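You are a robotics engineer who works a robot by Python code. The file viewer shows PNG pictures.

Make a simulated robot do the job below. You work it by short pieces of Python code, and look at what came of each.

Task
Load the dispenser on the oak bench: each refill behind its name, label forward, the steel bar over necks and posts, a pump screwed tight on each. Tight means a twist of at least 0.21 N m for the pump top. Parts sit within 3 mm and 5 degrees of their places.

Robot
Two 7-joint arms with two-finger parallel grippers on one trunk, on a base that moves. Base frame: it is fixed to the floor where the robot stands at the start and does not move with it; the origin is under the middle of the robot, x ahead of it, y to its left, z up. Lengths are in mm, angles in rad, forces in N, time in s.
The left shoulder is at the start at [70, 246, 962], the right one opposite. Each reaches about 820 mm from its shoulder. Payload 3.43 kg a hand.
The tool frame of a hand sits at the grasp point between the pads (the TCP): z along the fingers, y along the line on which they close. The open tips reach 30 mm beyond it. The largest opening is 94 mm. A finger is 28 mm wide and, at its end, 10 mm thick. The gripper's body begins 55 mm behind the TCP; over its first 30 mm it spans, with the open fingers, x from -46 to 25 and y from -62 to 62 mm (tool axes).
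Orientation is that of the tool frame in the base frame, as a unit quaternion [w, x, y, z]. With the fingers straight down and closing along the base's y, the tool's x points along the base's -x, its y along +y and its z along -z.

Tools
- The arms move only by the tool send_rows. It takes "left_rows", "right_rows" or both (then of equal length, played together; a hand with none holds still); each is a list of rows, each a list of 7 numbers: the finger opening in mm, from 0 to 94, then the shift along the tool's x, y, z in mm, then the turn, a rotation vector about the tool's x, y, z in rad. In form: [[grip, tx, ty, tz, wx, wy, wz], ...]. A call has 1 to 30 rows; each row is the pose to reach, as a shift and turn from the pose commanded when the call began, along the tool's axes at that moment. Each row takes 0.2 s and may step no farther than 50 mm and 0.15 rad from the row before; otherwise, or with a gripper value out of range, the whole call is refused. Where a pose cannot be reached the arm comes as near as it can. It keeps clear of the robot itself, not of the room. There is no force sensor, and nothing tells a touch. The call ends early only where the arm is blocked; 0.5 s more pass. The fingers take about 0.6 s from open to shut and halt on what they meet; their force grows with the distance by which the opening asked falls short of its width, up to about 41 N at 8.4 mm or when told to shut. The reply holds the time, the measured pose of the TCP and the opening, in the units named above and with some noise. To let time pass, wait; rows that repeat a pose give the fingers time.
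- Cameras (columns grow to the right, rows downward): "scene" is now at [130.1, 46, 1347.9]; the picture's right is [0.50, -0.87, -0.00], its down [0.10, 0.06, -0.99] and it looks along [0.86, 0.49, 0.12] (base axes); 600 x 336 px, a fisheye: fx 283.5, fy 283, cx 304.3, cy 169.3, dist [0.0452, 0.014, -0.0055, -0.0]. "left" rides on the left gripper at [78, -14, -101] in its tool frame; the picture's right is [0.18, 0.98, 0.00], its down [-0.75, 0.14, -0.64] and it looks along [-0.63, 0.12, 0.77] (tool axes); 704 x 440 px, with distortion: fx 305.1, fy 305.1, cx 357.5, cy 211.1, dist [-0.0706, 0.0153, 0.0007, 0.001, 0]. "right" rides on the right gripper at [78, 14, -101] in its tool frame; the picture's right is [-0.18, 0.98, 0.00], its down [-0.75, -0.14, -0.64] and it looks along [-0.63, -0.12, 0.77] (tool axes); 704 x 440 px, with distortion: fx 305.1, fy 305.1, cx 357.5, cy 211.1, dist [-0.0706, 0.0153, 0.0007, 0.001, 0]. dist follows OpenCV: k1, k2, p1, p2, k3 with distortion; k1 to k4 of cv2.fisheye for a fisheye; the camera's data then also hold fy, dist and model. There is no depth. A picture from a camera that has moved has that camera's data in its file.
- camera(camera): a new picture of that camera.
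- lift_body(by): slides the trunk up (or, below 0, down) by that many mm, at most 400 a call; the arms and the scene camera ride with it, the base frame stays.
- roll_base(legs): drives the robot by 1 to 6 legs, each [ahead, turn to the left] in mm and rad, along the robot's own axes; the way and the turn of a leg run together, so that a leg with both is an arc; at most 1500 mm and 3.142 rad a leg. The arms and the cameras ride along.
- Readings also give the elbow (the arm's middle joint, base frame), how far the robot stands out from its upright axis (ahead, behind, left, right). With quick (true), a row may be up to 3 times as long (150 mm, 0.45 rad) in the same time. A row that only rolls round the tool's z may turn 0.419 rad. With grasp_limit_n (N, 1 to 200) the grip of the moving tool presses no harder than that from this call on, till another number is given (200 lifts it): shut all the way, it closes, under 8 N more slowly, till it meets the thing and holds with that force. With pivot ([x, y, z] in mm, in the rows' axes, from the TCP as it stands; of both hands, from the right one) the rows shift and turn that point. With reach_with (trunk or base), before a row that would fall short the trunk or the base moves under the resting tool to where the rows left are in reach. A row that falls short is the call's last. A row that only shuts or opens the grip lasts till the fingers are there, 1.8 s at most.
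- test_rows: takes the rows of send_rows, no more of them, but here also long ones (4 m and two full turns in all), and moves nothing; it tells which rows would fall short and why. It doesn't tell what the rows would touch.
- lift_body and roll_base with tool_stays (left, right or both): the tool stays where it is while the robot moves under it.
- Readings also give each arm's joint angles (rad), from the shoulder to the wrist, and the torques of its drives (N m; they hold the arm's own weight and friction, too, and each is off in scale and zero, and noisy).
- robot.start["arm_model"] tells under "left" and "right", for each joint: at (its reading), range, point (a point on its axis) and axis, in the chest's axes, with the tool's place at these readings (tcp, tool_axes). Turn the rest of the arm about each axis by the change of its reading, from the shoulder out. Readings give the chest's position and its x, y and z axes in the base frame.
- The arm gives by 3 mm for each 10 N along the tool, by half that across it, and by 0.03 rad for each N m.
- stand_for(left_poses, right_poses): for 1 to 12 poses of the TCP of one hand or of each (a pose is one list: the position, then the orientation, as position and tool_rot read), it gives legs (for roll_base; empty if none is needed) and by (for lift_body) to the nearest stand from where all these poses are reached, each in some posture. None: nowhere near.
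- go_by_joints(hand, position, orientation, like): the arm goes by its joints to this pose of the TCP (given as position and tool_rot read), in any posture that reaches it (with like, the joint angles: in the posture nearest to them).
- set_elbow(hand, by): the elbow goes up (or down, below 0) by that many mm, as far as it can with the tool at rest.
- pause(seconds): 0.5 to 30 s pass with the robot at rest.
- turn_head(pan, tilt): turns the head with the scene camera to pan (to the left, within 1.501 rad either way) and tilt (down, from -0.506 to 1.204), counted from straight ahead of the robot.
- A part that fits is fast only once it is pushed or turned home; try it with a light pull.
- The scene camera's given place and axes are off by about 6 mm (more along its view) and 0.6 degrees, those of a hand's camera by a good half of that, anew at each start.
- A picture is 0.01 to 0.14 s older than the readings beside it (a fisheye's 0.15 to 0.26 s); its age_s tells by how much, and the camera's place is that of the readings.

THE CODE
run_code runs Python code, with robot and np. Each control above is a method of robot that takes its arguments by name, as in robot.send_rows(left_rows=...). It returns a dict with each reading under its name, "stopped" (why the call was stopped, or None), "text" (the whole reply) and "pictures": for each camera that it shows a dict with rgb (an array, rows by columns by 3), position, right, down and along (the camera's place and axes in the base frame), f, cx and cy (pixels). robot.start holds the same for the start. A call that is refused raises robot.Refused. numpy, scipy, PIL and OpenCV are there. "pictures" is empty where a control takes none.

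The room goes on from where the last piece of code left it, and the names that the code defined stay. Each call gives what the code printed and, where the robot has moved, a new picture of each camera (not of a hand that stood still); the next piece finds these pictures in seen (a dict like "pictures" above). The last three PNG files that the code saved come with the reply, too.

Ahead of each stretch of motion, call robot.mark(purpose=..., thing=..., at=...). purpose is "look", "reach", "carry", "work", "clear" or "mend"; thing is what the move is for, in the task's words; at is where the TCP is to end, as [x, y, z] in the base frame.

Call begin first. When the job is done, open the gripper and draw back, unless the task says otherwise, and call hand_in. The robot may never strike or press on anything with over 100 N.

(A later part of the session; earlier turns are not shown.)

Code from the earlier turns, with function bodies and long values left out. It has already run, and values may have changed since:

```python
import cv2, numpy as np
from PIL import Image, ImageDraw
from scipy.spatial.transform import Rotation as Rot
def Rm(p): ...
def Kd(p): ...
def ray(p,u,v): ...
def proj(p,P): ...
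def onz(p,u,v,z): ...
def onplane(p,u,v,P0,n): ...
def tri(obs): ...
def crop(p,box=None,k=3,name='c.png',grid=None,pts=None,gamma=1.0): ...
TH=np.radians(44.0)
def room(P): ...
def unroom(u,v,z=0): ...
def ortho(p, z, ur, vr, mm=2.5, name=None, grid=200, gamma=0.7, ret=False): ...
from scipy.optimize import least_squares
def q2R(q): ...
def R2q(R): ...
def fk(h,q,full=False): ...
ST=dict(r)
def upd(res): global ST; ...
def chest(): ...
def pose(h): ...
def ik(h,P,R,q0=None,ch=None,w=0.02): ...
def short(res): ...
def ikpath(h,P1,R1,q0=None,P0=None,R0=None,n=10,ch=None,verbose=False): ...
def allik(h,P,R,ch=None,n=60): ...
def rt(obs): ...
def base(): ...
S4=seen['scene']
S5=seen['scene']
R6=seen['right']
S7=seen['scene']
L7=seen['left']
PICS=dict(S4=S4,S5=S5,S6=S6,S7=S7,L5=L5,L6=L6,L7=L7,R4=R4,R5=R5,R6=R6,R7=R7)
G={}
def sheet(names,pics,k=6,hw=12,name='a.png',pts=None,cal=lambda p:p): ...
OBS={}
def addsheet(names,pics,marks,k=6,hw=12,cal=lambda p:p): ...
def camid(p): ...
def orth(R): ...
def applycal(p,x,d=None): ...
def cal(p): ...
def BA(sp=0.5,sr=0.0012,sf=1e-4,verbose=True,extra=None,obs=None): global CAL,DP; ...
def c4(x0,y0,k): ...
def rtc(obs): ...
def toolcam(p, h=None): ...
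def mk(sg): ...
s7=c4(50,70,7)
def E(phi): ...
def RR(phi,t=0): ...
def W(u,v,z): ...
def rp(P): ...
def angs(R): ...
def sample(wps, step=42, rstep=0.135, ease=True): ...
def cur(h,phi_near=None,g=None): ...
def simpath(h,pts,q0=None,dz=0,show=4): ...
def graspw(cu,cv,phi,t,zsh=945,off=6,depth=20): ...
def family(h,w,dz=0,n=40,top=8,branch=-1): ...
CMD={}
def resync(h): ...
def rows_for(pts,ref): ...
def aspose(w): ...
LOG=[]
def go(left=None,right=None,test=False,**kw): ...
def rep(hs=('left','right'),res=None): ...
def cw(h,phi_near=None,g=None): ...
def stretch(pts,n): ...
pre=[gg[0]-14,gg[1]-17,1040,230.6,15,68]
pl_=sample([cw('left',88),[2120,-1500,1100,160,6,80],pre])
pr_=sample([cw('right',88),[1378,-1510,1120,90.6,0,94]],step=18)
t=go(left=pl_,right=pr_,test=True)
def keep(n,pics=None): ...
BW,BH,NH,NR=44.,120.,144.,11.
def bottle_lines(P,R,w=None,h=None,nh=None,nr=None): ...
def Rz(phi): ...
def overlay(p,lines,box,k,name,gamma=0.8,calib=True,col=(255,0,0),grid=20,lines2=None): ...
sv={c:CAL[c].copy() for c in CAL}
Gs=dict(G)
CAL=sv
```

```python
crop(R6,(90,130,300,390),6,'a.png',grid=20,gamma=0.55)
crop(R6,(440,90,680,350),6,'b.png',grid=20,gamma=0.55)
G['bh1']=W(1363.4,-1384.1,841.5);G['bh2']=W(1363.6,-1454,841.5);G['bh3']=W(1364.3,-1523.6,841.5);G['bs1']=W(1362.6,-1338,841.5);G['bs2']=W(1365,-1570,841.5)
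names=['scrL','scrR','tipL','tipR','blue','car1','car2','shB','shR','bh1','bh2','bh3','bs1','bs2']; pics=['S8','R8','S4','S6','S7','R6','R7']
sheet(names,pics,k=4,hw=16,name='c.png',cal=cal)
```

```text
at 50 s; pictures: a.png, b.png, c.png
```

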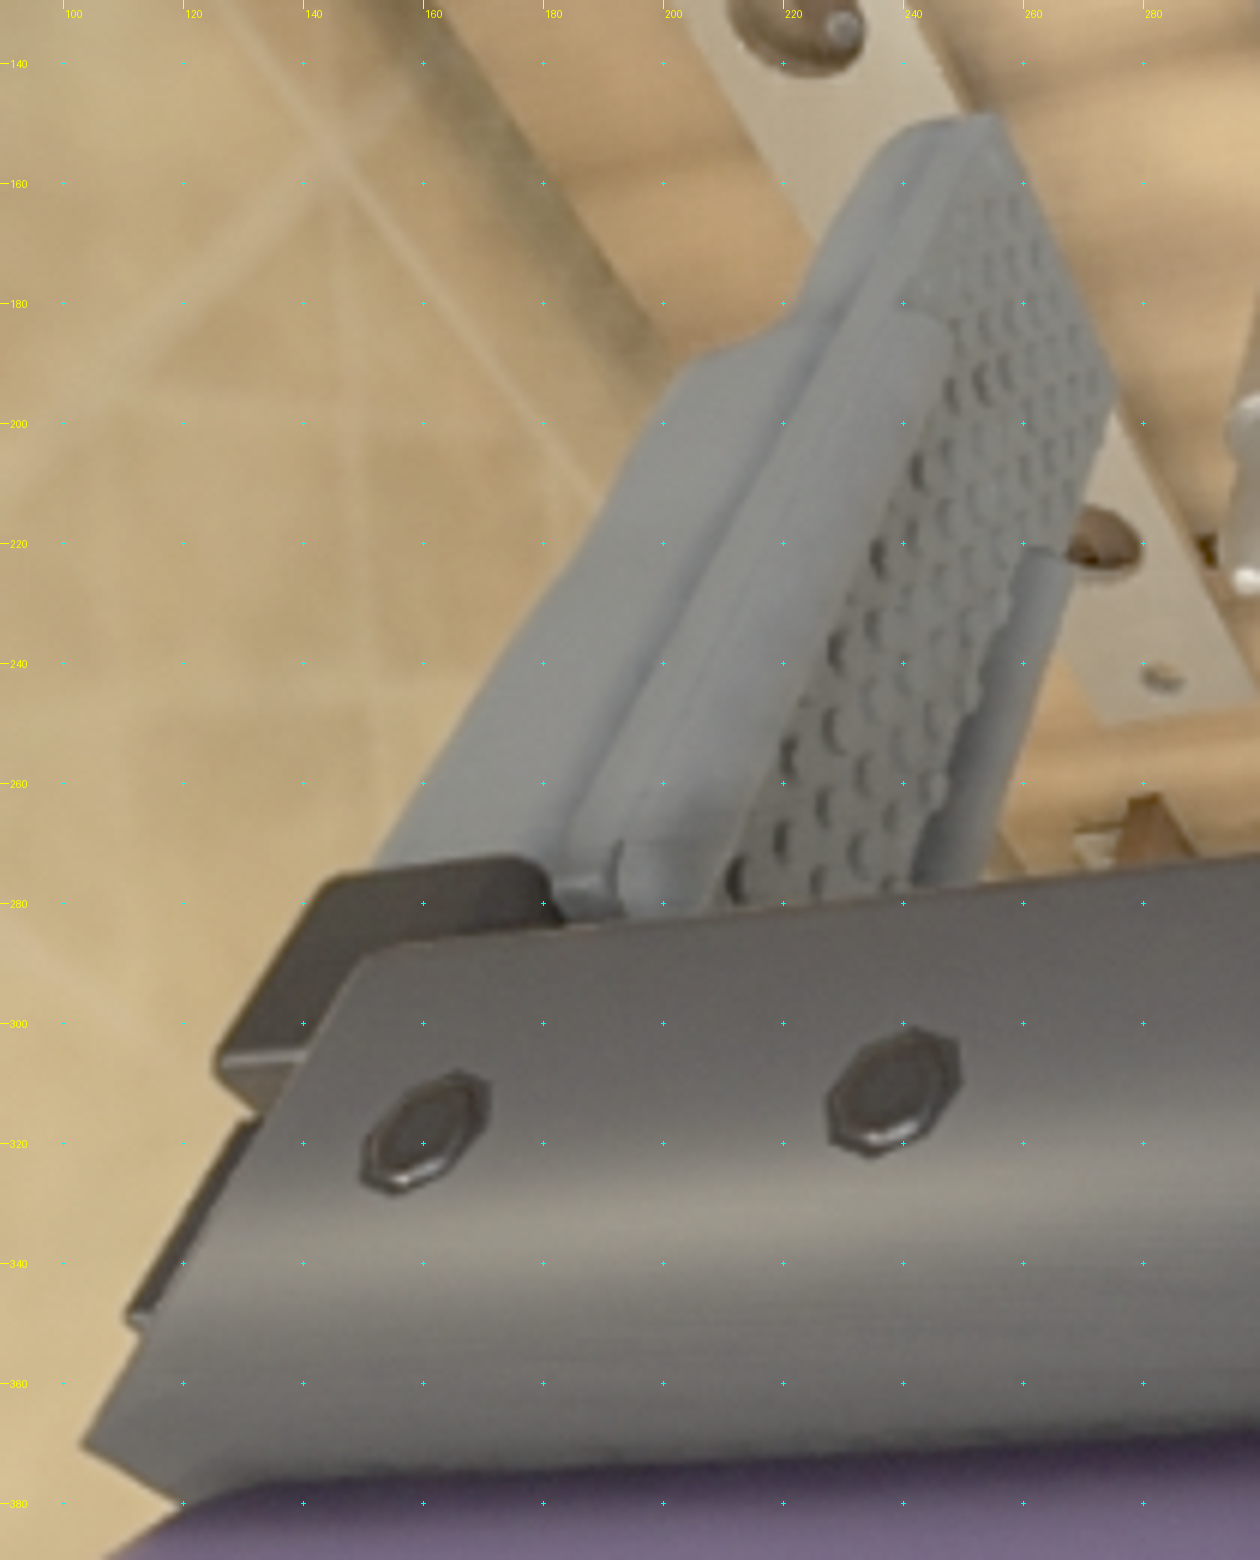

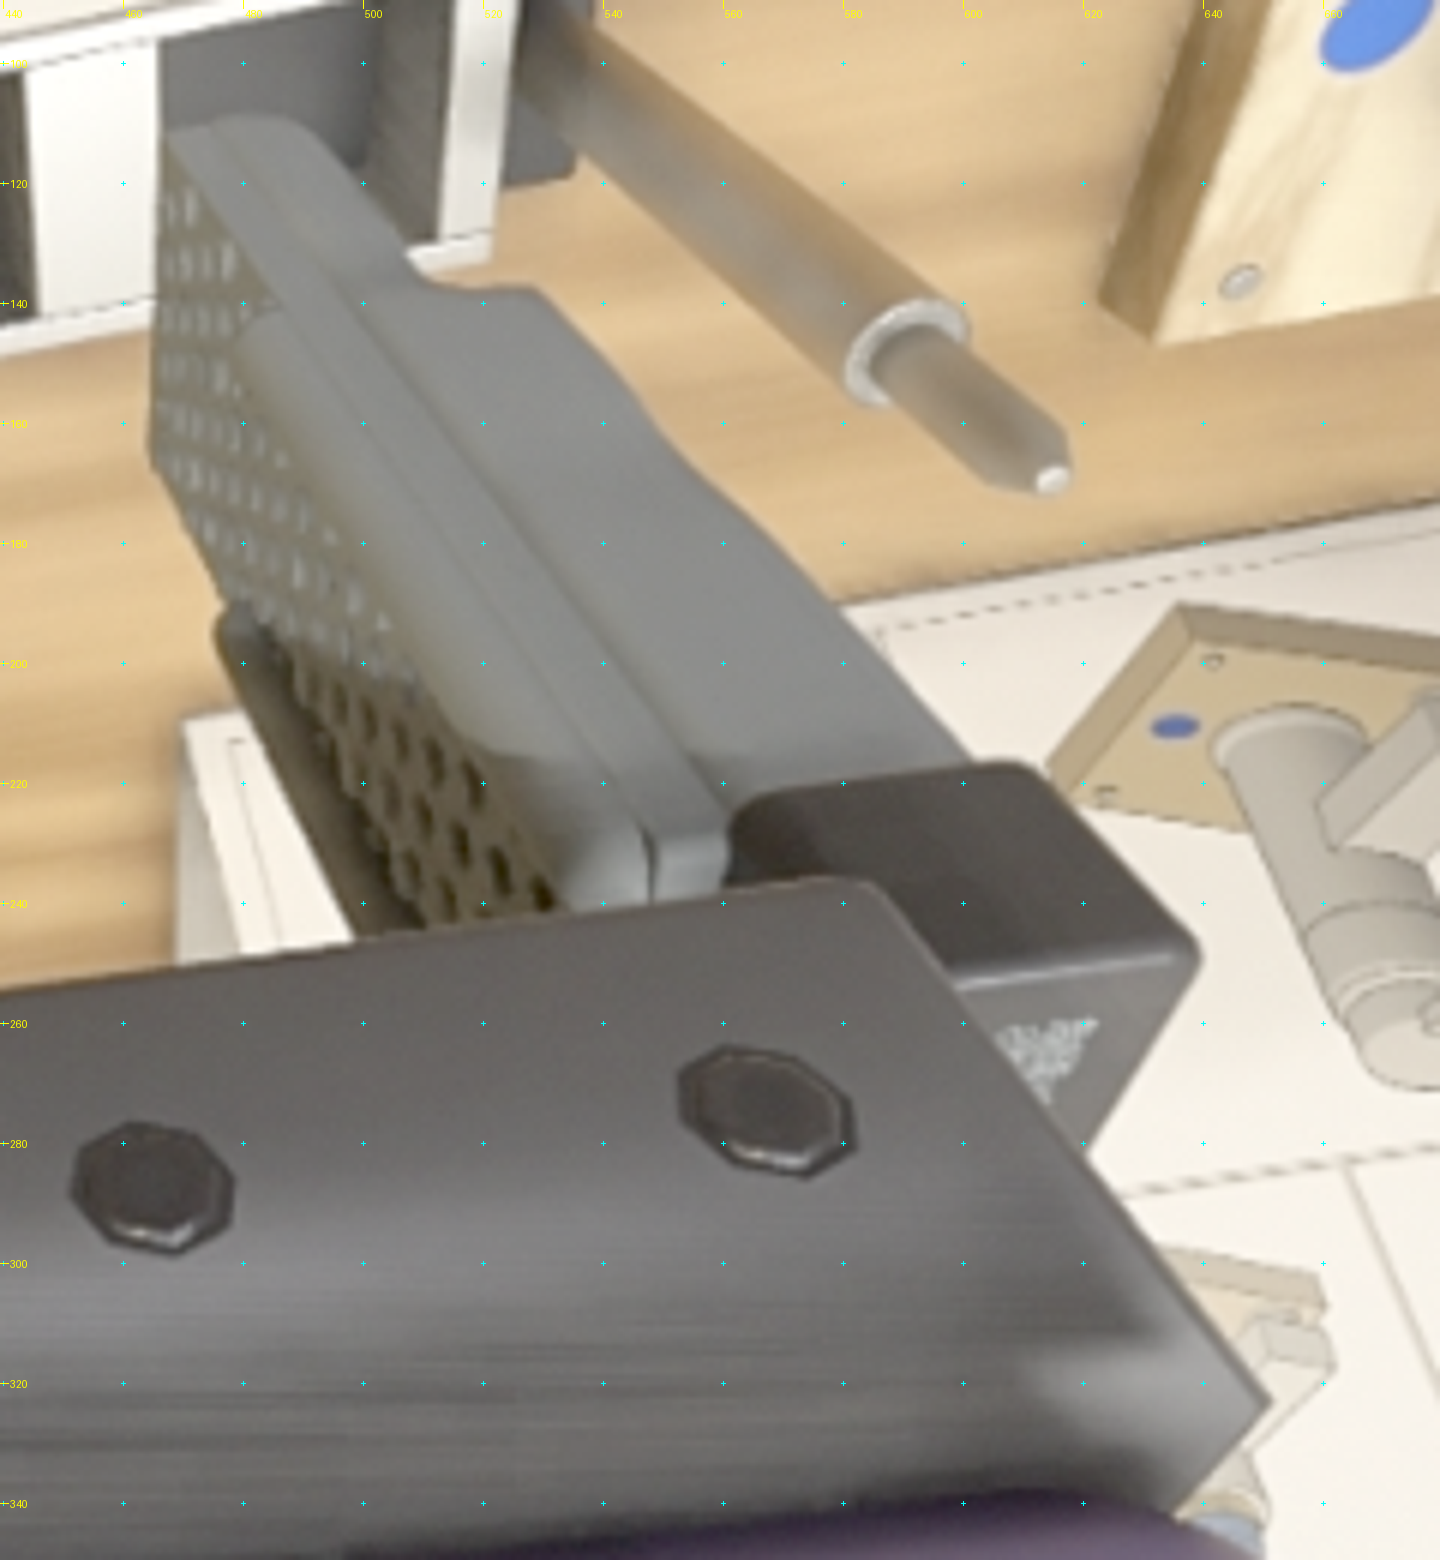

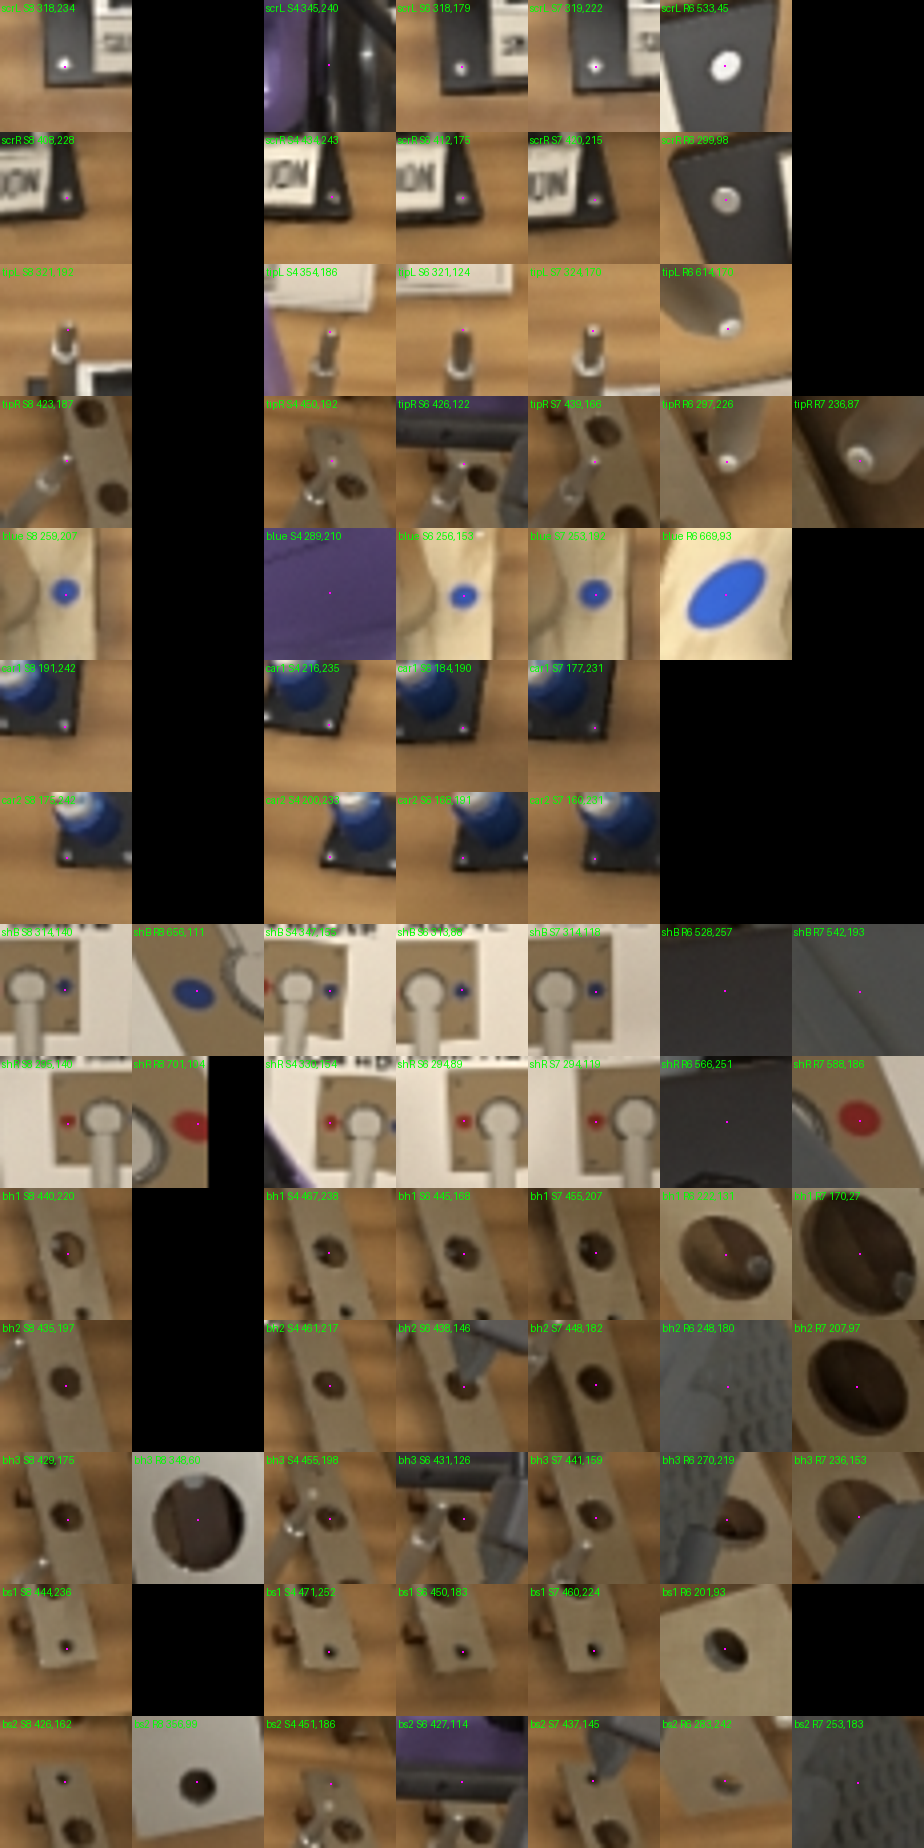

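```python
addsheet(names,pics,[(64,65),(66,197),(66,458),(65,592),(65,724),(66,856),(64,986),(194,994),(68,1122),(67,1250),(330,1252),(462,1253),(596,1251),(727,1256),(860,1254),(65,1383),(329,1385),(595,1383),(858,1387),(66,1517),(199,1523),(331,1517),(594,1516),(65,1647),(328,1652),(461,1652),(593,1650),(726,1649),(63,1779),(198,1786),(727,1785)],k=4,hw=16,cal=cal)
G['gneck']=W(2276,-1359,969); OBS[('gneck','L8')]=c4(290,0,8)(456,1163); OBS[('gneck','S5')]=(270.7,154); OBS[('gneck','S7')]=s7(114,942); OBS[('gneck','S4')]=(122.9,190.6); OBS[('gneck','R5')]=c4(370,150,5)(1441,658)
def mk(sg):
    az=np.radians(10.59); el=np.radians(39.97)
    al=np.array([-np.sin(el)*np.cos(az),-sg*np.sin(el)*np.sin(az),np.cos(el)]); ri=np.array([-sg*np.sin(az),np.cos(az),0])
    return np.array([ri,np.cross(al,ri),al]).T,np.array([77.6,sg*14.45,-101.0])
MOUNT={'L':mk(-1),'R':mk(1)}
a1=c4(100,100,6);b1=c4(380,120,6);a2=c4(90,130,6);b2=c4(440,90,6)
GF=[('L','near',-1,68.1,a1(1114,171)),('L','so',-1,0,a1(494,1092)),('L','si',-1,0,a1(1032,1157)),('L','rail',-1,0,a1(90,1351)),
('L','near',1,68.1,b1(307,200)),('L','far',1,68.1,b1(205,460)),('L','si',1,0,b1(545,1158)),('L','so',1,0,b1(967,1194)),('L','rail',1,0,b1(1268,1468)),
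('L','near',-1,94.1,c4(0,0,4)(1028,494)),('L','far',-1,94.1,c4(0,0,4)(1031,688)),('L','near',1,94.1,c4(420,0,5)(178,790)),('L','far',1,94.1,c4(420,0,5)(86,1002)),
('R','near',-1,94,a2(997,113)),('R','far',-1,94,a2(1117,385)),('R','so',-1,0,a2(425,1133)),('R','si',-1,0,a2(894,1092)),('R','rail',-1,0,a2(79,1444)),
('R','near',1,94,b2(165,133)),('R','far',1,94,b2(149,460)),('R','si',1,0,b2(152,1189)),('R','so',1,0,b2(767,1112)),('R','rail',1,0,b2(1272,1403))]
def gres(C,g,rep=False):
    xt,dw,xs,zs,ya,yb,xr,yr,zr=g[:9]; out=[]
    T={}
    for c in 'LR':
        q=dict(L7); Rt,pt=MOUNT[c]; q['position']=pt+g[9+3*(c=='R'):12+3*(c=='R')]; q['right'],q['down'],q['along']=Rt.T; T[c]=applycal(q,C[c])
    for c,k,s_,w,uv in GF:
        P={'near':(xt,s_*(w/2+dw),30),'far':(-xt,s_*(w/2+dw),30),'so':(xs,s_*yb,zs),'si':(xs,s_*ya,zs),'rail':(xr,s_*yr,zr)}[k]
        e=proj(T[c],P)[0]-uv; out.append(e/0.45)
        if rep: print(c,k,s_,w,e)
    return np.r_[np.concatenate(out),dw/0.5,(xr-25)/0.7,g[9:]/0.3]
GG=np.r_[13,0,25,-62,21,38,25,48,-75,np.zeros(6)]
def BA(sp=0.25,sr=0.0006,sf=1e-4,verbose=True,sig=0.3,pri2=None):
    global CAL,DP,GG
    obs=OBS
    names=sorted({n for n,_ in obs}); pics=sorted({p for _,p in obs})
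    by={pn:[n for n in names if (n,pn) in obs] for pn in pics}; uv={pn:np.array([obs[(n,pn)] for n in by[pn]]) for pn in pics}
    ni={n:i for i,n in enumerate(names)}; idx={pn:[ni[n] for n in by[pn]] for pn in pics}
    x0=np.r_[np.concatenate([CAL[c] for c in 'SLR']),GG,np.zeros(6*len(pics)),np.concatenate([G[n] for n in names])]; o=36; o2=o+6*len(pics)
    pri=np.r_[[5,5,8,.009,.009,.009,sf],[2.5,2.5,4,.005,.005,.005,sf],[2.5,2.5,4,.005,.005,.005,sf]]
    def un(x): return {c:x[7*i:7*i+7] for i,c in enumerate('SLR')},x[21:36],{pn:x[o+6*i:o+6+6*i] for i,pn in enumerate(pics)},x[o2:].reshape(-1,3)
    def f(x,rep=False):
        C,g,D,X=un(x); res=[x[:21]/pri,gres(C,g)]; out={}
        for pn in pics:
            p=applycal(PICS[pn],C[PICS[pn]['cam']],D[pn]); e=proj(p,X[idx[pn]])-uv[pn]
            res.append((e/sig).ravel()); res.append(D[pn]/np.r_[[sp]*3,[sr]*3]); out[pn]=e
        if pri2: res.append(pri2({n:X[i] for n,i in ni.items()}))
        return out if rep else np.concatenate(res)
    s=least_squares(f,x0,x_scale='jac',loss='soft_l1',f_scale=2.0,max_nfev=25)
    C,g,D,X=un(s.x); CAL={c:C[c].copy() for c in C}; DP=D; GG=g.copy(); G.update({n:X[i].copy() for n,i in ni.items()})
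    cov=np.linalg.pinv(s.jac.T@s.jac); sd=np.sqrt(np.diag(cov))
    print('cost',s.cost,len(s.fun)-len(x0))
    for i,c in enumerate('SLR'): print(c,CAL[c][:3],np.degrees(CAL[c][3:6]),round(CAL[c][6],4),'sd',sd[7*i:7*i+3],np.degrees(sd[7*i+3:7*i+6]))
    if verbose:
        print('GG',GG); oo=f(s.x,True)
        for pn in pics: print(pn,len(by[pn]),'rms',round(float(np.sqrt((oo[pn]**2).mean())),2),D[pn][:3],np.degrees(D[pn][3:]))
    return s
import time; t0=time.time(); s=BA(); print(time.time()-t0); gres(CAL,GG,True)
for k,v in G.items(): print(k,room(v),round(v[2],1))
```

```text
cost 69.96946392814728 204
S [-2.005 -5.4   -2.579] [ 0.072 -0.401 -0.14 ] -0.0 sd [0.902 1.062 0.688] [0.092 0.066 0.043]
L [ 0.799 -1.082  0.358] [-0.305  0.368  0.1  ] 0.0 sd [0.414 0.463 0.699] [0.111 0.068 0.039]
R [-2.054  1.079  7.193] [-0.261  0.138  0.036] -0.0 sd [0.398 0.429 0.619] [0.101 0.051 0.034]
GG [ 13.52    0.833  24.858 -64.273  21.365  39.005  24.509  46.535 -74.306   0.342  -0.502   0.013  -0.44   -0.6     0.079]
L5 2 rms 0.17 [-0.245 -0.017 -0.094] [ 0.005  0.033 -0.019]
L6 11 rms 0.19 [ 0.296 -0.351  0.188] [-0.031 -0.029 -0.013]
L7 5 rms 0.09 [ 0.291  0.096 -0.052] [ 0.016 -0.028  0.015]
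L8 1 rms 0.06 [-0.051 -0.06  -0.047] [-0.005  0.002  0.003]
R4 2 rms 0.07 [0.057 0.012 0.014] [ 0.    -0.006  0.004]
R5 5 rms 0.3 [-0.267  0.383  0.044] [ 0.049  0.02  -0.018]
R6 11 rms 0.11 [-0.243  0.109 -0.085] [0.017 0.013 0.004]
R7 6 rms 0.15 [ 0.198 -0.078  0.091] [-0.022 -0.025 -0.005]
R8 3 rms 0.03 [ 0.023  0.001 -0.02 ] [-0.001 -0.     0.002]
S4 12 rms 0.17 [0.07  0.12  0.002] [ 0.016 -0.003  0.058]
S5 13 rms 0.2 [-0.117  0.023 -0.068] [ 0.01   0.028 -0.008]
S6 13 rms 0.17 [ 0.004 -0.09   0.168] [-0.033 -0.015 -0.014]
S7 17 rms 0.17 [ 0.112 -0.154 -0.132] [-0.02  -0.012 -0.008]
S8 13 rms 0.14 [-0.118  0.019  0.004] [ 0.003  0.027 -0.007]
30.711145639419556
L near -1 68.1 [-0.282 -0.113]
L so -1 0 [-0.077  0.184]
L si -1 0 [0.166 0.054]
L rail -1 0 [-0.104  0.048]
L near 1 68.1 [-0.057 -0.322]
L far 1 68.1 [ 0.174 -0.051]
L si 1 0 [ 0.134 -0.095]
L so 1 0 [-0.105 -0.17 ]
L rail 1 0 [-0.089 -0.144]
L near -1 94.1 [-0.299  0.318]
L far -1 94.1 [-0.131  1.172]
L near 1 94.1 [ 0.569 -0.513]
L far 1 94.1 [-0.07  -0.293]
R near -1 94 [0.397 0.148]
R far -1 94 [0.422 0.364]
R so -1 0 [-0.072  0.217]
R si -1 0 [0.134 0.108]
R rail -1 0 [-0.192  0.454]
R near 1 94 [-0.649  0.4  ]
R far 1 94 [ 0.025 -1.17 ]
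R si 1 0 [ 0.145 -0.124]
R so 1 0 [-0.058 -0.167]
R rail 1 0 [-0.197 -0.27 ]
scrL [ 1703.866 -1370.171] 832.7
scrR [ 1459.47  -1373.782] 830.4
tipL [ 1699.552 -1418.151] 986.1
tipR [ 1465.91 -1420.65] 986.6
blue [ 1856.828 -1445.897] 840.7
red [ 1948.059 -1445.995] 838.1
tap1 [ 1849.879 -1394.314] 840.4
tap2 [ 1953.781 -1393.331] 838.7
tap3 [ 1851.191 -1497.906] 840.3
tap4 [ 1955.11 -1498.38] 836.8
car1 [ 2043.078 -1351.264] 826.8
car2 [ 2089.172 -1350.308] 827.2
rack [ 1557.521 -1653.787] 824.6
shB [ 1704.824 -1621.762] 894.5
shR [ 1755.348 -1621.553] 894.0
bh1 [ 1362.102 -1387.429] 838.5
bh2 [ 1363.127 -1457.387] 839.3
bh3 [ 1364.079 -1527.293] 839.5
bs1 [ 1361.169 -1340.915] 837.7
bs2 [ 1364.885 -1573.824] 840.4
gneck [ 2278.645 -1357.932] 966.4
at 50 s; pictures: none, as the robot has not moved
```

```python
sv=({c:CAL[c].copy() for c in CAL},dict(G),GG.copy())
s=BA(sf=0.01,verbose=False); print(GG); print({k:np.round(rp(G[k]),1) for k in('scrL','scrR','tipL','tipR','gneck')})
svf=({c:CAL[c].copy() for c in CAL},dict(G),GG.copy())
```

```text
cost 67.66845196314497 204
S [-1.737 -5.217  1.426] [ 0.087 -0.416 -0.128] -0.0052 sd [0.945 1.068 2.989] [0.094 0.07  0.043]
L [ 0.881 -1.117  1.326] [-0.298  0.337  0.103] -0.0018 sd [0.422 0.457 1.244] [0.111 0.071 0.039]
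R [-2.093  0.968  8.596] [-0.28   0.126  0.045] -0.0049 sd [0.375 0.412 1.148] [0.102 0.051 0.034]
[ 13.451   0.623  24.771 -63.753  21.184  38.675  24.453  46.104 -73.702   0.305  -0.512   0.151  -0.312  -0.5    -0.048]
{'scrL': array([ 1703.8, -1370.3,   832.5]), 'scrR': array([ 1459.3, -1373.8,   830.2]), 'tipL': array([ 1699.5, -1418.5,   985.7]), 'tipR': array([ 1465.7, -1420.9,   986.1]), 'gneck': array([ 2278.6, -1357.9,   966.6])}
at 50 s; pictures: none, as the robot has not moved
```

```python
CAL,G,GG=sv[0],sv[1],sv[2]
from scipy.ndimage import map_coordinates
from scipy.spatial import ConvexHull
def findedge(rgb,pt,n,tn,rad=4.0):
    s=np.arange(-rad-1.5,rad+1.51,0.25); prof=0
    for o in(-1,0,1):
        xy=pt[None]+s[:,None]*n[None]+o*tn[None]
        prof=prof+np.stack([map_coordinates(rgb[...,c],[xy[:,1],xy[:,0]],order=1,mode='nearest') for c in range(3)],1)/3
    k=5; g=np.linalg.norm(prof[2*k:]-prof[:-2*k],axis=1); sc=s[k:-k]
    i=np.argmax(g*np.exp(-0.5*(sc/(rad*1.2))**2))
    lo,hi=max(i-5,0),min(i+6,len(g)); w=np.clip(g[lo:hi]-0.6*g[i],0,None)
    return (sc[lo:hi]*w).sum()/max(w.sum(),1e-9),g[i]
def fl(p):
    if 'flt' not in p: p['flt']=p['rgb'].astype(np.float32)
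    return p['flt']
def fitmodel(model,x0,views,prior,rads=(6,3,2,1.5),mincon=14,masks=None,draw=None,verbose=True):
    # model(x,cam,sel)-> (uv points, normals, sel)
    x=np.array(x0,float); x00=x.copy(); prior=np.array(prior,float)
    for rad in rads:
        data=[]
        for vi,q in enumerate(views):
            uv,n,sel=model(x,q,None); H,Wd=q['rgb'].shape[:2]; rgb=fl(q); tg=[];ok=[]
            for a,b in zip(uv,n):
                good=2<a[0]<Wd-3 and 2<a[1]<H-3 and not(masks and masks[vi] is not None and masks[vi][int(a[1]),int(a[0])])
                d,c=findedge(rgb,a,b,np.array([-b[1],b[0]]),rad) if good else (0,0)
                tg.append(a+d*b); ok.append(good and c>mincon)
            data.append((q,sel,np.array(tg),n,np.array(ok)))
        def f(x):
            return np.concatenate([(((model(x,q,sel)[0]-tg)*n).sum(1))[ok]/0.4 for q,sel,tg,n,ok in data]+[(x-x00)/prior])
        s=least_squares(f,x,loss='cauchy',f_scale=max(1.0,rad/2),x_scale=prior); x=s.x
    sd=np.sqrt(np.diag(np.linalg.pinv(s.jac.T@s.jac)))
    if verbose: print('fit',x,'sd',sd,'n',len(s.fun),'med',np.median(np.abs(s.fun))*0.4)
    if draw:
        for (q,sel,tg,n,ok),(name,k) in zip(data,draw):
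            if name is None: continue
            uv=model(x,q,sel)[0]; H,Wd=q['rgb'].shape[:2]
            box=(max(0,int(uv[:,0].min())-12),max(0,int(uv[:,1].min())-12),min(Wd,int(uv[:,0].max())+12),min(H,int(uv[:,1].max())+12))
            im=crop(q,box,k,name,grid=20,gamma=0.8); d=ImageDraw.Draw(im)
            for a,b,o in zip(uv,tg,ok):
                X,Y=(a-box[:2]+.5)*k; d.ellipse([X-1.5,Y-1.5,X+1.5,Y+1.5],fill=(255,0,0))
                if o: X,Y=(b-box[:2]+.5)*k; d.ellipse([X-1,Y-1,X+1,Y+1],fill=(0,255,255))
            im.save(name)
    return x
def seg_pts(q,A,B,ts,off=0.,sign=None):
    P=A[None]+ts[:,None]*(B-A)[None]; uv=proj(q,P); t=proj(q,P+(B-A)*1e-3)-uv; t/=np.linalg.norm(t,axis=1)[:,None]
    n=np.c_[t[:,1],-t[:,0]]
    if off:
        v=P-q['position']; m=np.cross(v,B-A); m/=np.linalg.norm(m,axis=1)[:,None]
        u2=proj(q,P+off*m); sg=np.sign(((u2-uv)*n).sum(1))[:,None]*sign; uv=proj(q,P+off*m*sg)
    return uv,n
def circ_pts(q,C,R,r,ts):
    P=C+r*(np.cos(ts)[:,None]*R[:,0]+np.sin(ts)[:,None]*R[:,1]); P2=C+r*(np.cos(ts+1e-3)[:,None]*R[:,0]+np.sin(ts+1e-3)[:,None]*R[:,1])
    uv=proj(q,P); t=proj(q,P2)-uv; t/=np.linalg.norm(t,axis=1)[:,None]; return uv,np.c_[t[:,1],-t[:,0]]
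RB=2.0
def bottle_model(getpose):
    def m(x,q,sel):
        P,R,w,h,nh,ri=getpose(x); a=w/2-RB
        V=np.array([[sx*a,sy*a,z] for z in(RB,h-RB) for sx,sy in((1,1),(1,-1),(-1,-1),(-1,1))])@R.T+P
        if sel is None:
            c=(V-q['position']); ax=c.mean(0); ax/=np.linalg.norm(ax); e1=np.cross(ax,[0.3,0.5,0.81]); e1/=np.linalg.norm(e1); e2=np.cross(ax,e1)
            xy=np.c_[c@e1,c@e2]/(c@ax)[:,None]; hv=ConvexHull(xy).vertices; sel=[]; cen=proj(q,V.mean(0))[0]
            t=np.linspace(0,2*np.pi,24); ring=np.c_[13*np.cos(t),13*np.sin(t)]
            neck=proj(q,np.r_[np.c_[ring,h+0*t],np.c_[ring,nh+1+0*t]]@R.T+P).astype('f4'); neck=cv2.convexHull(neck)
            for i,j in zip(hv,np.roll(hv,-1)):
                Lp=np.linalg.norm(np.diff(proj(q,V[[i,j]]),axis=0)); ts=np.linspace(0.07,0.93,max(2,int(Lp/3.5)))
                uv,n=seg_pts(q,V[i],V[j],ts); sg=np.sign(((uv-cen)*n).sum(1).mean())
                k=np.array([cv2.pointPolygonTest(neck,(float(u),float(v)),True)<-2 for u,v in uv])
                if k.any(): sel.append((i,j,ts[k],sg))
        out=[seg_pts(q,V[i],V[j],ts,RB,sg) for i,j,ts,sg in sel]
        if q['cam']!='S': out.append(circ_pts(q,P+R[:,2]*nh,R,ri,np.linspace(0,2*np.pi,20,endpoint=False)))
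        return np.concatenate([o[0] for o in out]),np.concatenate([o[1] for o in out]),sel
    return m
standing=bottle_model(lambda x:(W(x[0],x[1],x[2]),Rz(x[3]),*x[4:8]))
xg=fitmodel(standing,[2278.5,-1358.5,822,230.6,44,120,144,9.3],[cal(L8),cal(S8),cal(S7),cal(S5),cal(S4)],[5,5,3,5,2,5,5,1],rads=(4,3,2,1.5),draw=[('a.png',7),('b.png',12),('c.png',12)])
```

```text
fit [ 2278.606 -1358.081   820.332   229.466    44.626   124.515   147.507     9.435] sd [0.112 0.143 0.421 0.232 0.112 0.469 0.344 0.092] n 212 med 0.20496313775902314
at 50 s; pictures: a.png, b.png, c.png
```

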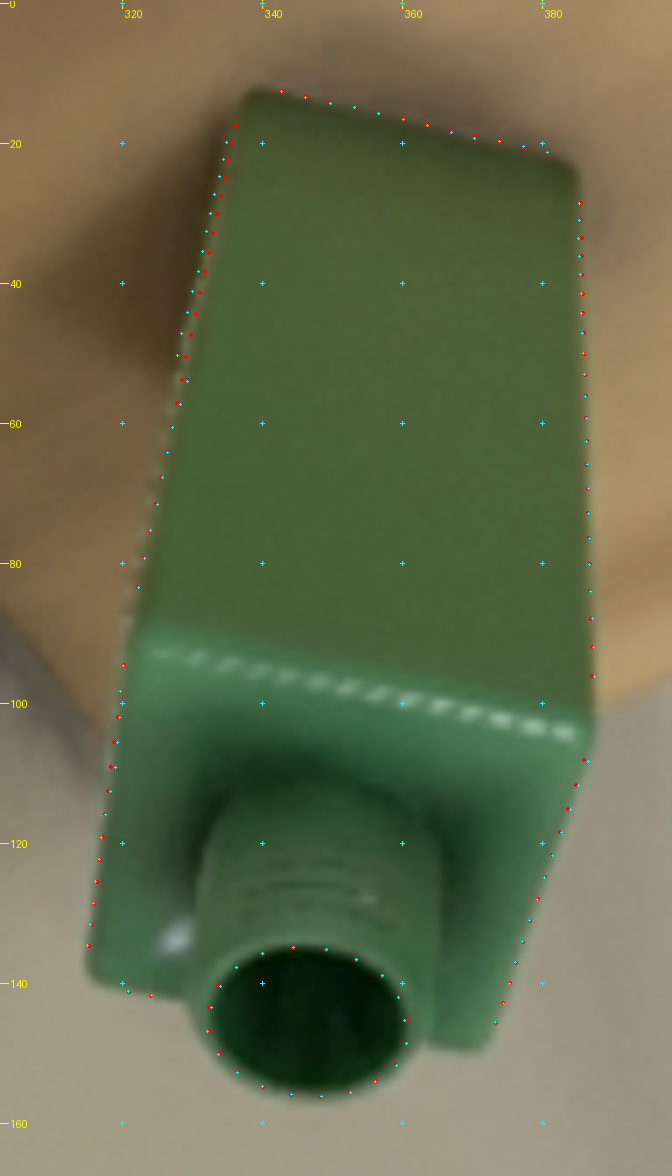

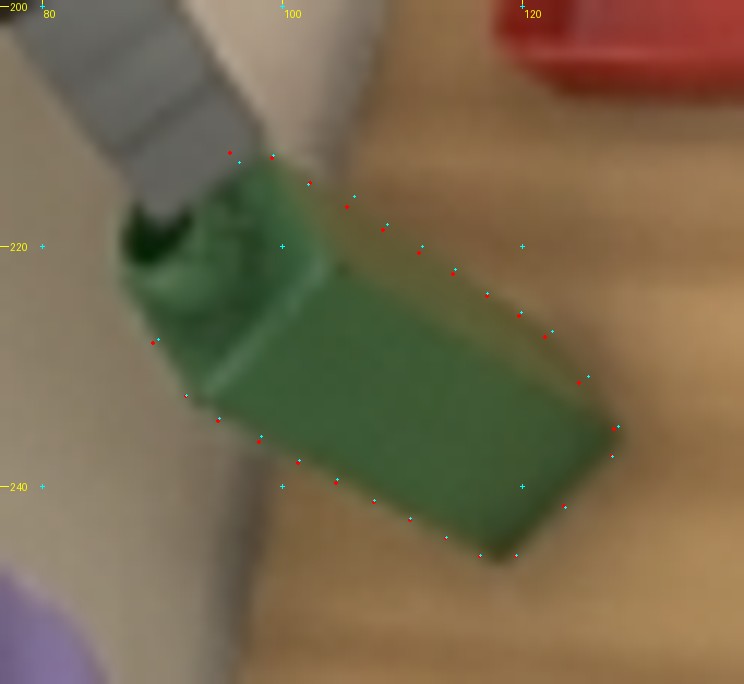

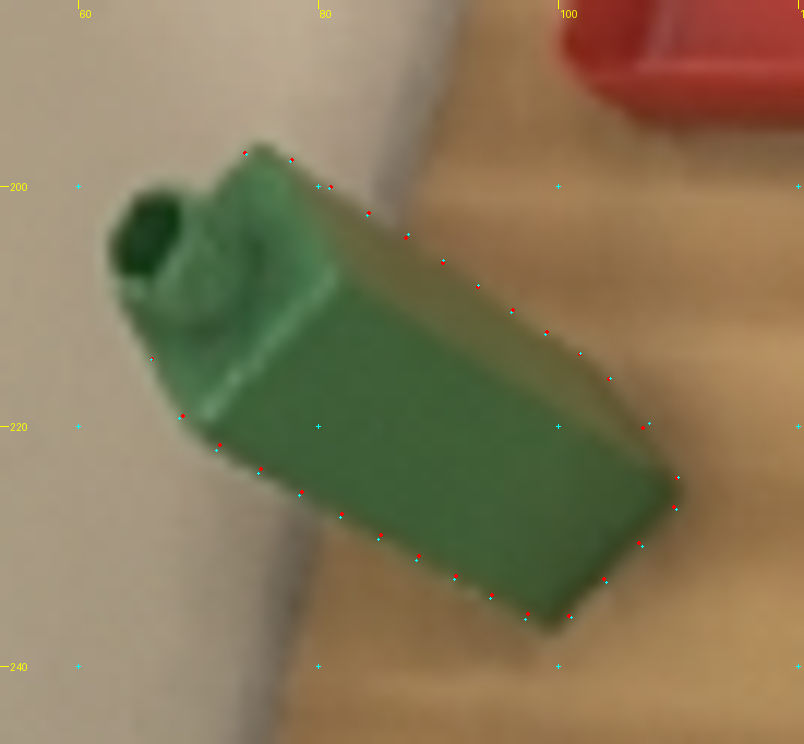

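```python
print('wall',[room(onz(cal(L8),u,v,821)) for u,v in((236,0),(275,52),(313,106))])
BW,BH,NH,NRI=44.6,124.5,147.5,9.4
gg=graspw(xg[0],xg[1],xg[3],15,zsh=944.8,off=4,depth=30); print(gg)
robot.mark(purpose="reach",thing="green refill",at=list(W(*gg[:3])))
p=sample([cw('left',230,68),[gg[0]-4,gg[1]-4.5,985,gg[3],15,66],gg+[66]],step=30)
r=go(left=p)
```

```text
wall [array([ 2355.452, -1441.039]), array([ 2356.219, -1386.995]), array([ 2359.661, -1316.354])]
[np.float64(2270.9605403651426), np.float64(-1367.0219192045026), np.float64(943.777774788672), np.float64(229.46560770334304), 15]
left [ 2273.5 -1367.5   946.3] ang [229.5  15.   -0.1] g 66.0 q [2.22, 0.201, -0.707, 1.932, 0.571, -0.536, 1.588] el [ 2058. -1352.  1407.] | err [ 2.6 -0.5  2.5] [ 0.002  0.001 -0.001]
    tq [13.31, -5.37, -3.63, -4.73, -0.21, -0.08, 0.01] t 51.4 chest z 1253.6
at 51 s; pictures: scene, left
```

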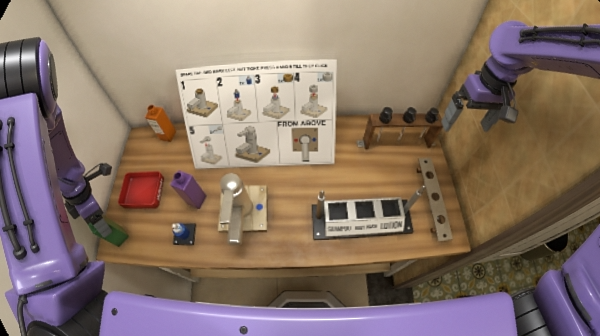

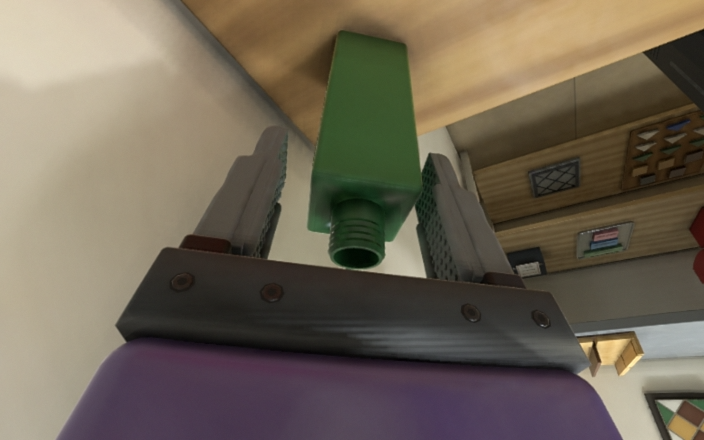

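```python
keep(9)
def tcp_from(p):
    Rt,pt=MOUNT[p['cam']]; pt=pt+GG[9+3*(p['cam']=='R'):12+3*(p['cam']=='R')]; R=orth(Rm(p))@Rt.T; return p['position']-R@pt,R
for p in(L8,L9,R8):
    P,R=tcp_from(p); print(rp(P),np.round(angs(R),2),rp(p['tcp'][0]),np.round(angs(p['tcp'][1]),2))
x9=fitmodel(standing,xg,[cal(L9)],[3,3,1,3,.3,.7,.7,.2],rads=(4,3,2,1.5),draw=[('a.png',5)])
P,R=tcp_from(L9); print('shoulder centre in tool',R.T@(W(x9[0],x9[1],x9[2]+x9[5])-P))
```

```text
[ 2252.676 -1385.683  1041.379] [230.65  14.89  -0.18] [ 2252.254 -1384.946  1040.6  ] [230.69  14.88  -0.2 ]
[ 2272.681 -1367.249   945.462] [229.76  14.89  -0.25] [ 2273.52  -1367.531   946.3  ] [229.53  14.96  -0.13]
[ 1378.875 -1511.098  1122.022] [90.47 -0.09  0.17] [ 1376.738 -1511.473  1122.3  ] [90.46 -0.24  0.27]
fit [ 2276.791 -1357.284   819.376   229.887    44.958   124.121   146.85      9.451] sd [0.459 0.746 1.542 0.149 0.353 0.933 1.114 0.102] n 159 med 0.22979861013594105
shoulder centre in tool [-9.413  3.322  4.52 ]
at 51 s; pictures: a.png
```

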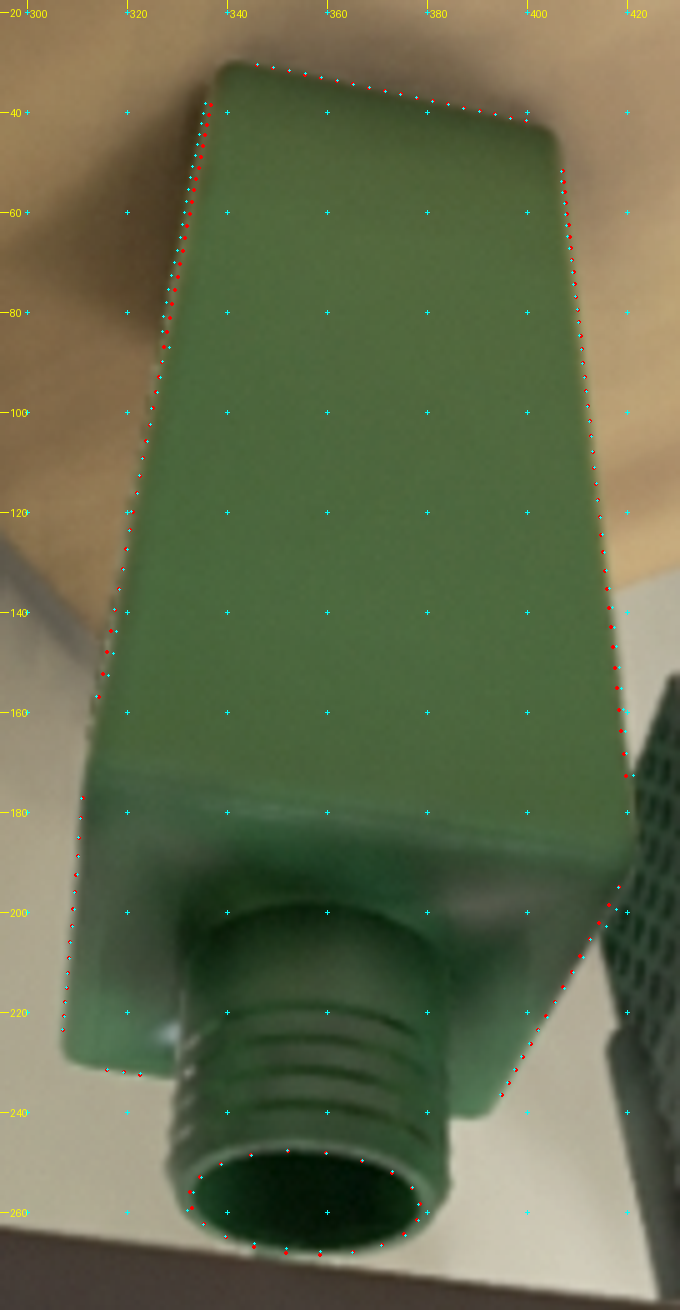

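```python
def rel(h,d=(0,0,0),w=(0,0,0),g=None,frame='tool',ref=None):
    P,R=ref or CMD[h]; d=np.array(d,float)
    if frame=='tool': return (P+R@d,R@Rot.from_rotvec(w).as_matrix(),g)
    dv=W(*d); return (P+dv,Rot.from_rotvec(W(*w)).as_matrix()@R,g)
r=go(left=[rel('left',(0,3.0,1.5),g=56),rel('left',(0,3.0,1.5),g=56),rel('left',(0,3.0,1.5),g=0)],grasp_limit_n=20)
tq0=np.array(ST['left_joint torques'])
if 38<ST['left_grip_width']<47:
    robot.mark(purpose="carry",thing="green refill",at=list(W(1600,-1400,1030)))
    c=cw('left',230,0); r=go(left=sample([c,[c[0]-3,c[1]-2,c[2]+25,c[3],15,0],[c[0]-25,c[1]-22,c[2]+75,c[3]-6,15,0]],step=30))
```

```text
left [ 2270.6 -1364.9   944.4] ang [229.6  15.   -0.3] g 50.3 q [2.224, 0.201, -0.703, 1.948, 0.569, -0.518, 1.581] el [ 2058. -1355.  1404.] | err [ 1.7 -0.1  2.1] [ 0.005  0.001 -0.002]
    tq [12.57, -6.54, -3.87, -4.06, -0.27, -0.3, 0.1] t 52.9 chest z 1253.6
at 53 s; pictures: scene, left
```

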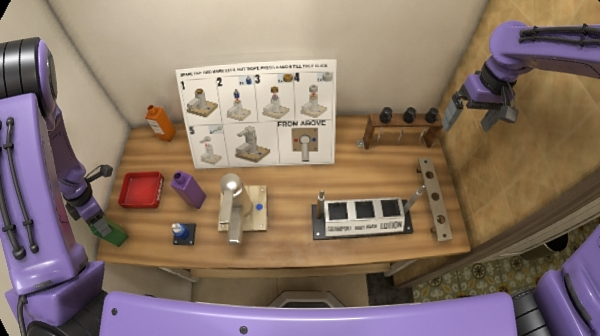

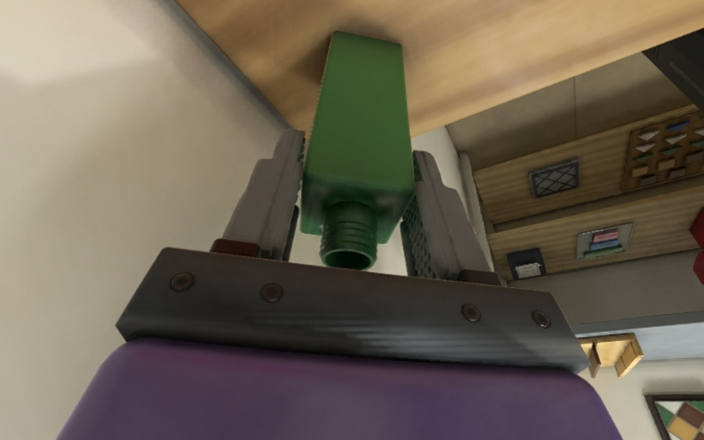

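```python
r=upd(robot.pause(seconds=0.5)); rep(['left'])
```

```text
left [ 2270.6 -1365.1   944.4] ang [229.6  15.   -0.3] g 50.3 q [2.222, 0.199, -0.702, 1.946, 0.569, -0.522, 1.583] el [ 2054. -1350.  1405.] | err [ 1.6 -0.3  2.1] [ 0.005  0.001 -0.002]
    tq [13.01, -6.72, -3.66, -4.35, -0.21, -0.19, 0.05] t 53.4 chest z 1253.6
at 53 s; pictures: scene
```

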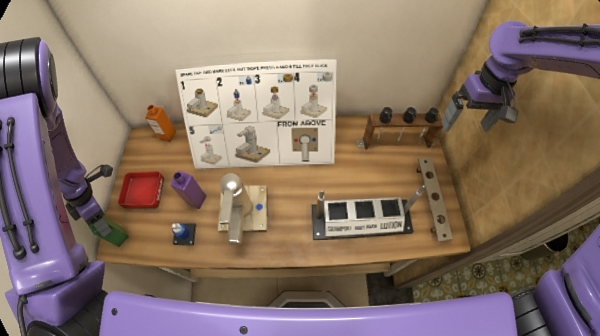

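```python
q=robot.camera(camera='left'); keep(10,q['pictures'])
crop(L10,(230,20,480,300),5,'a.png',grid=20,gamma=0.6)
x10=fitmodel(standing,x9,[cal(L10)],[3,3,1,3,.3,.7,.7,.2],rads=(4,3,2,1.5),draw=[('b.png',5)])
P,R=tcp_from(L10); print('shoulder centre in tool',R.T@(W(x10[0],x10[1],x10[2]+x10[5])-P))
print(LOG[-1]['text'])
```

```text
fit [ 2277.599 -1356.281   819.509   229.92     45.116   124.064   146.804     9.266] sd [0.191 0.289 0.578 0.15  0.151 0.374 0.424 0.113] n 161 med 0.21022696462202362
shoulder centre in tool [-10.099  -0.034   3.291]
time_s: 52.9
left_position: [2581.5, 595.5, 944.4]
left_tool_rot: [-0.091, 0.722, -0.679, -0.093]
left_grip_width: 50.3
left_joint angles: [2.224, 0.201, -0.703, 1.948, 0.569, -0.518, 1.581]
left_joint torques: [12.57, -6.54, -3.87, -4.06, -0.27, -0.3, 0.1]
left_elbow: [2421.7, 455.4, 1404.3]
right_position: [2040.4, -130.8, 1122.3]
right_tool_rot: [-0.001, 0.387, 0.922, 0.003]
right_grip_width: 94.0
right_joint angles: [2.733, 0.302, -0.093, 1.806, -0.012, -1.068, 0.222]
right_joint torques: [14.1, -3.42, 2.21, -5.85, -0.14, -0.04, 0.05]
right_elbow: [1862.5, 89.4, 1494.8]
left joints allow a turn about the tool's z of: [5.934, -1.745]
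trunk travel left (down, up): [-833.0, 7.0]
robot x, y, heading: [1974.7, 465.4, -0.84]
stands out: [538.0, 272.0, 582.0, 412.0]
chest position: [1974.7, 466.4, 1253.6]
chest axes: [[0.6697, -0.7426, -0.0001], [0.7426, 0.6697, 0.0], [0.0001, -0.0001, 1.0]]
head pan, tilt: [0.0, 1.052]
at 53 s; pictures: a.png, b.png
```

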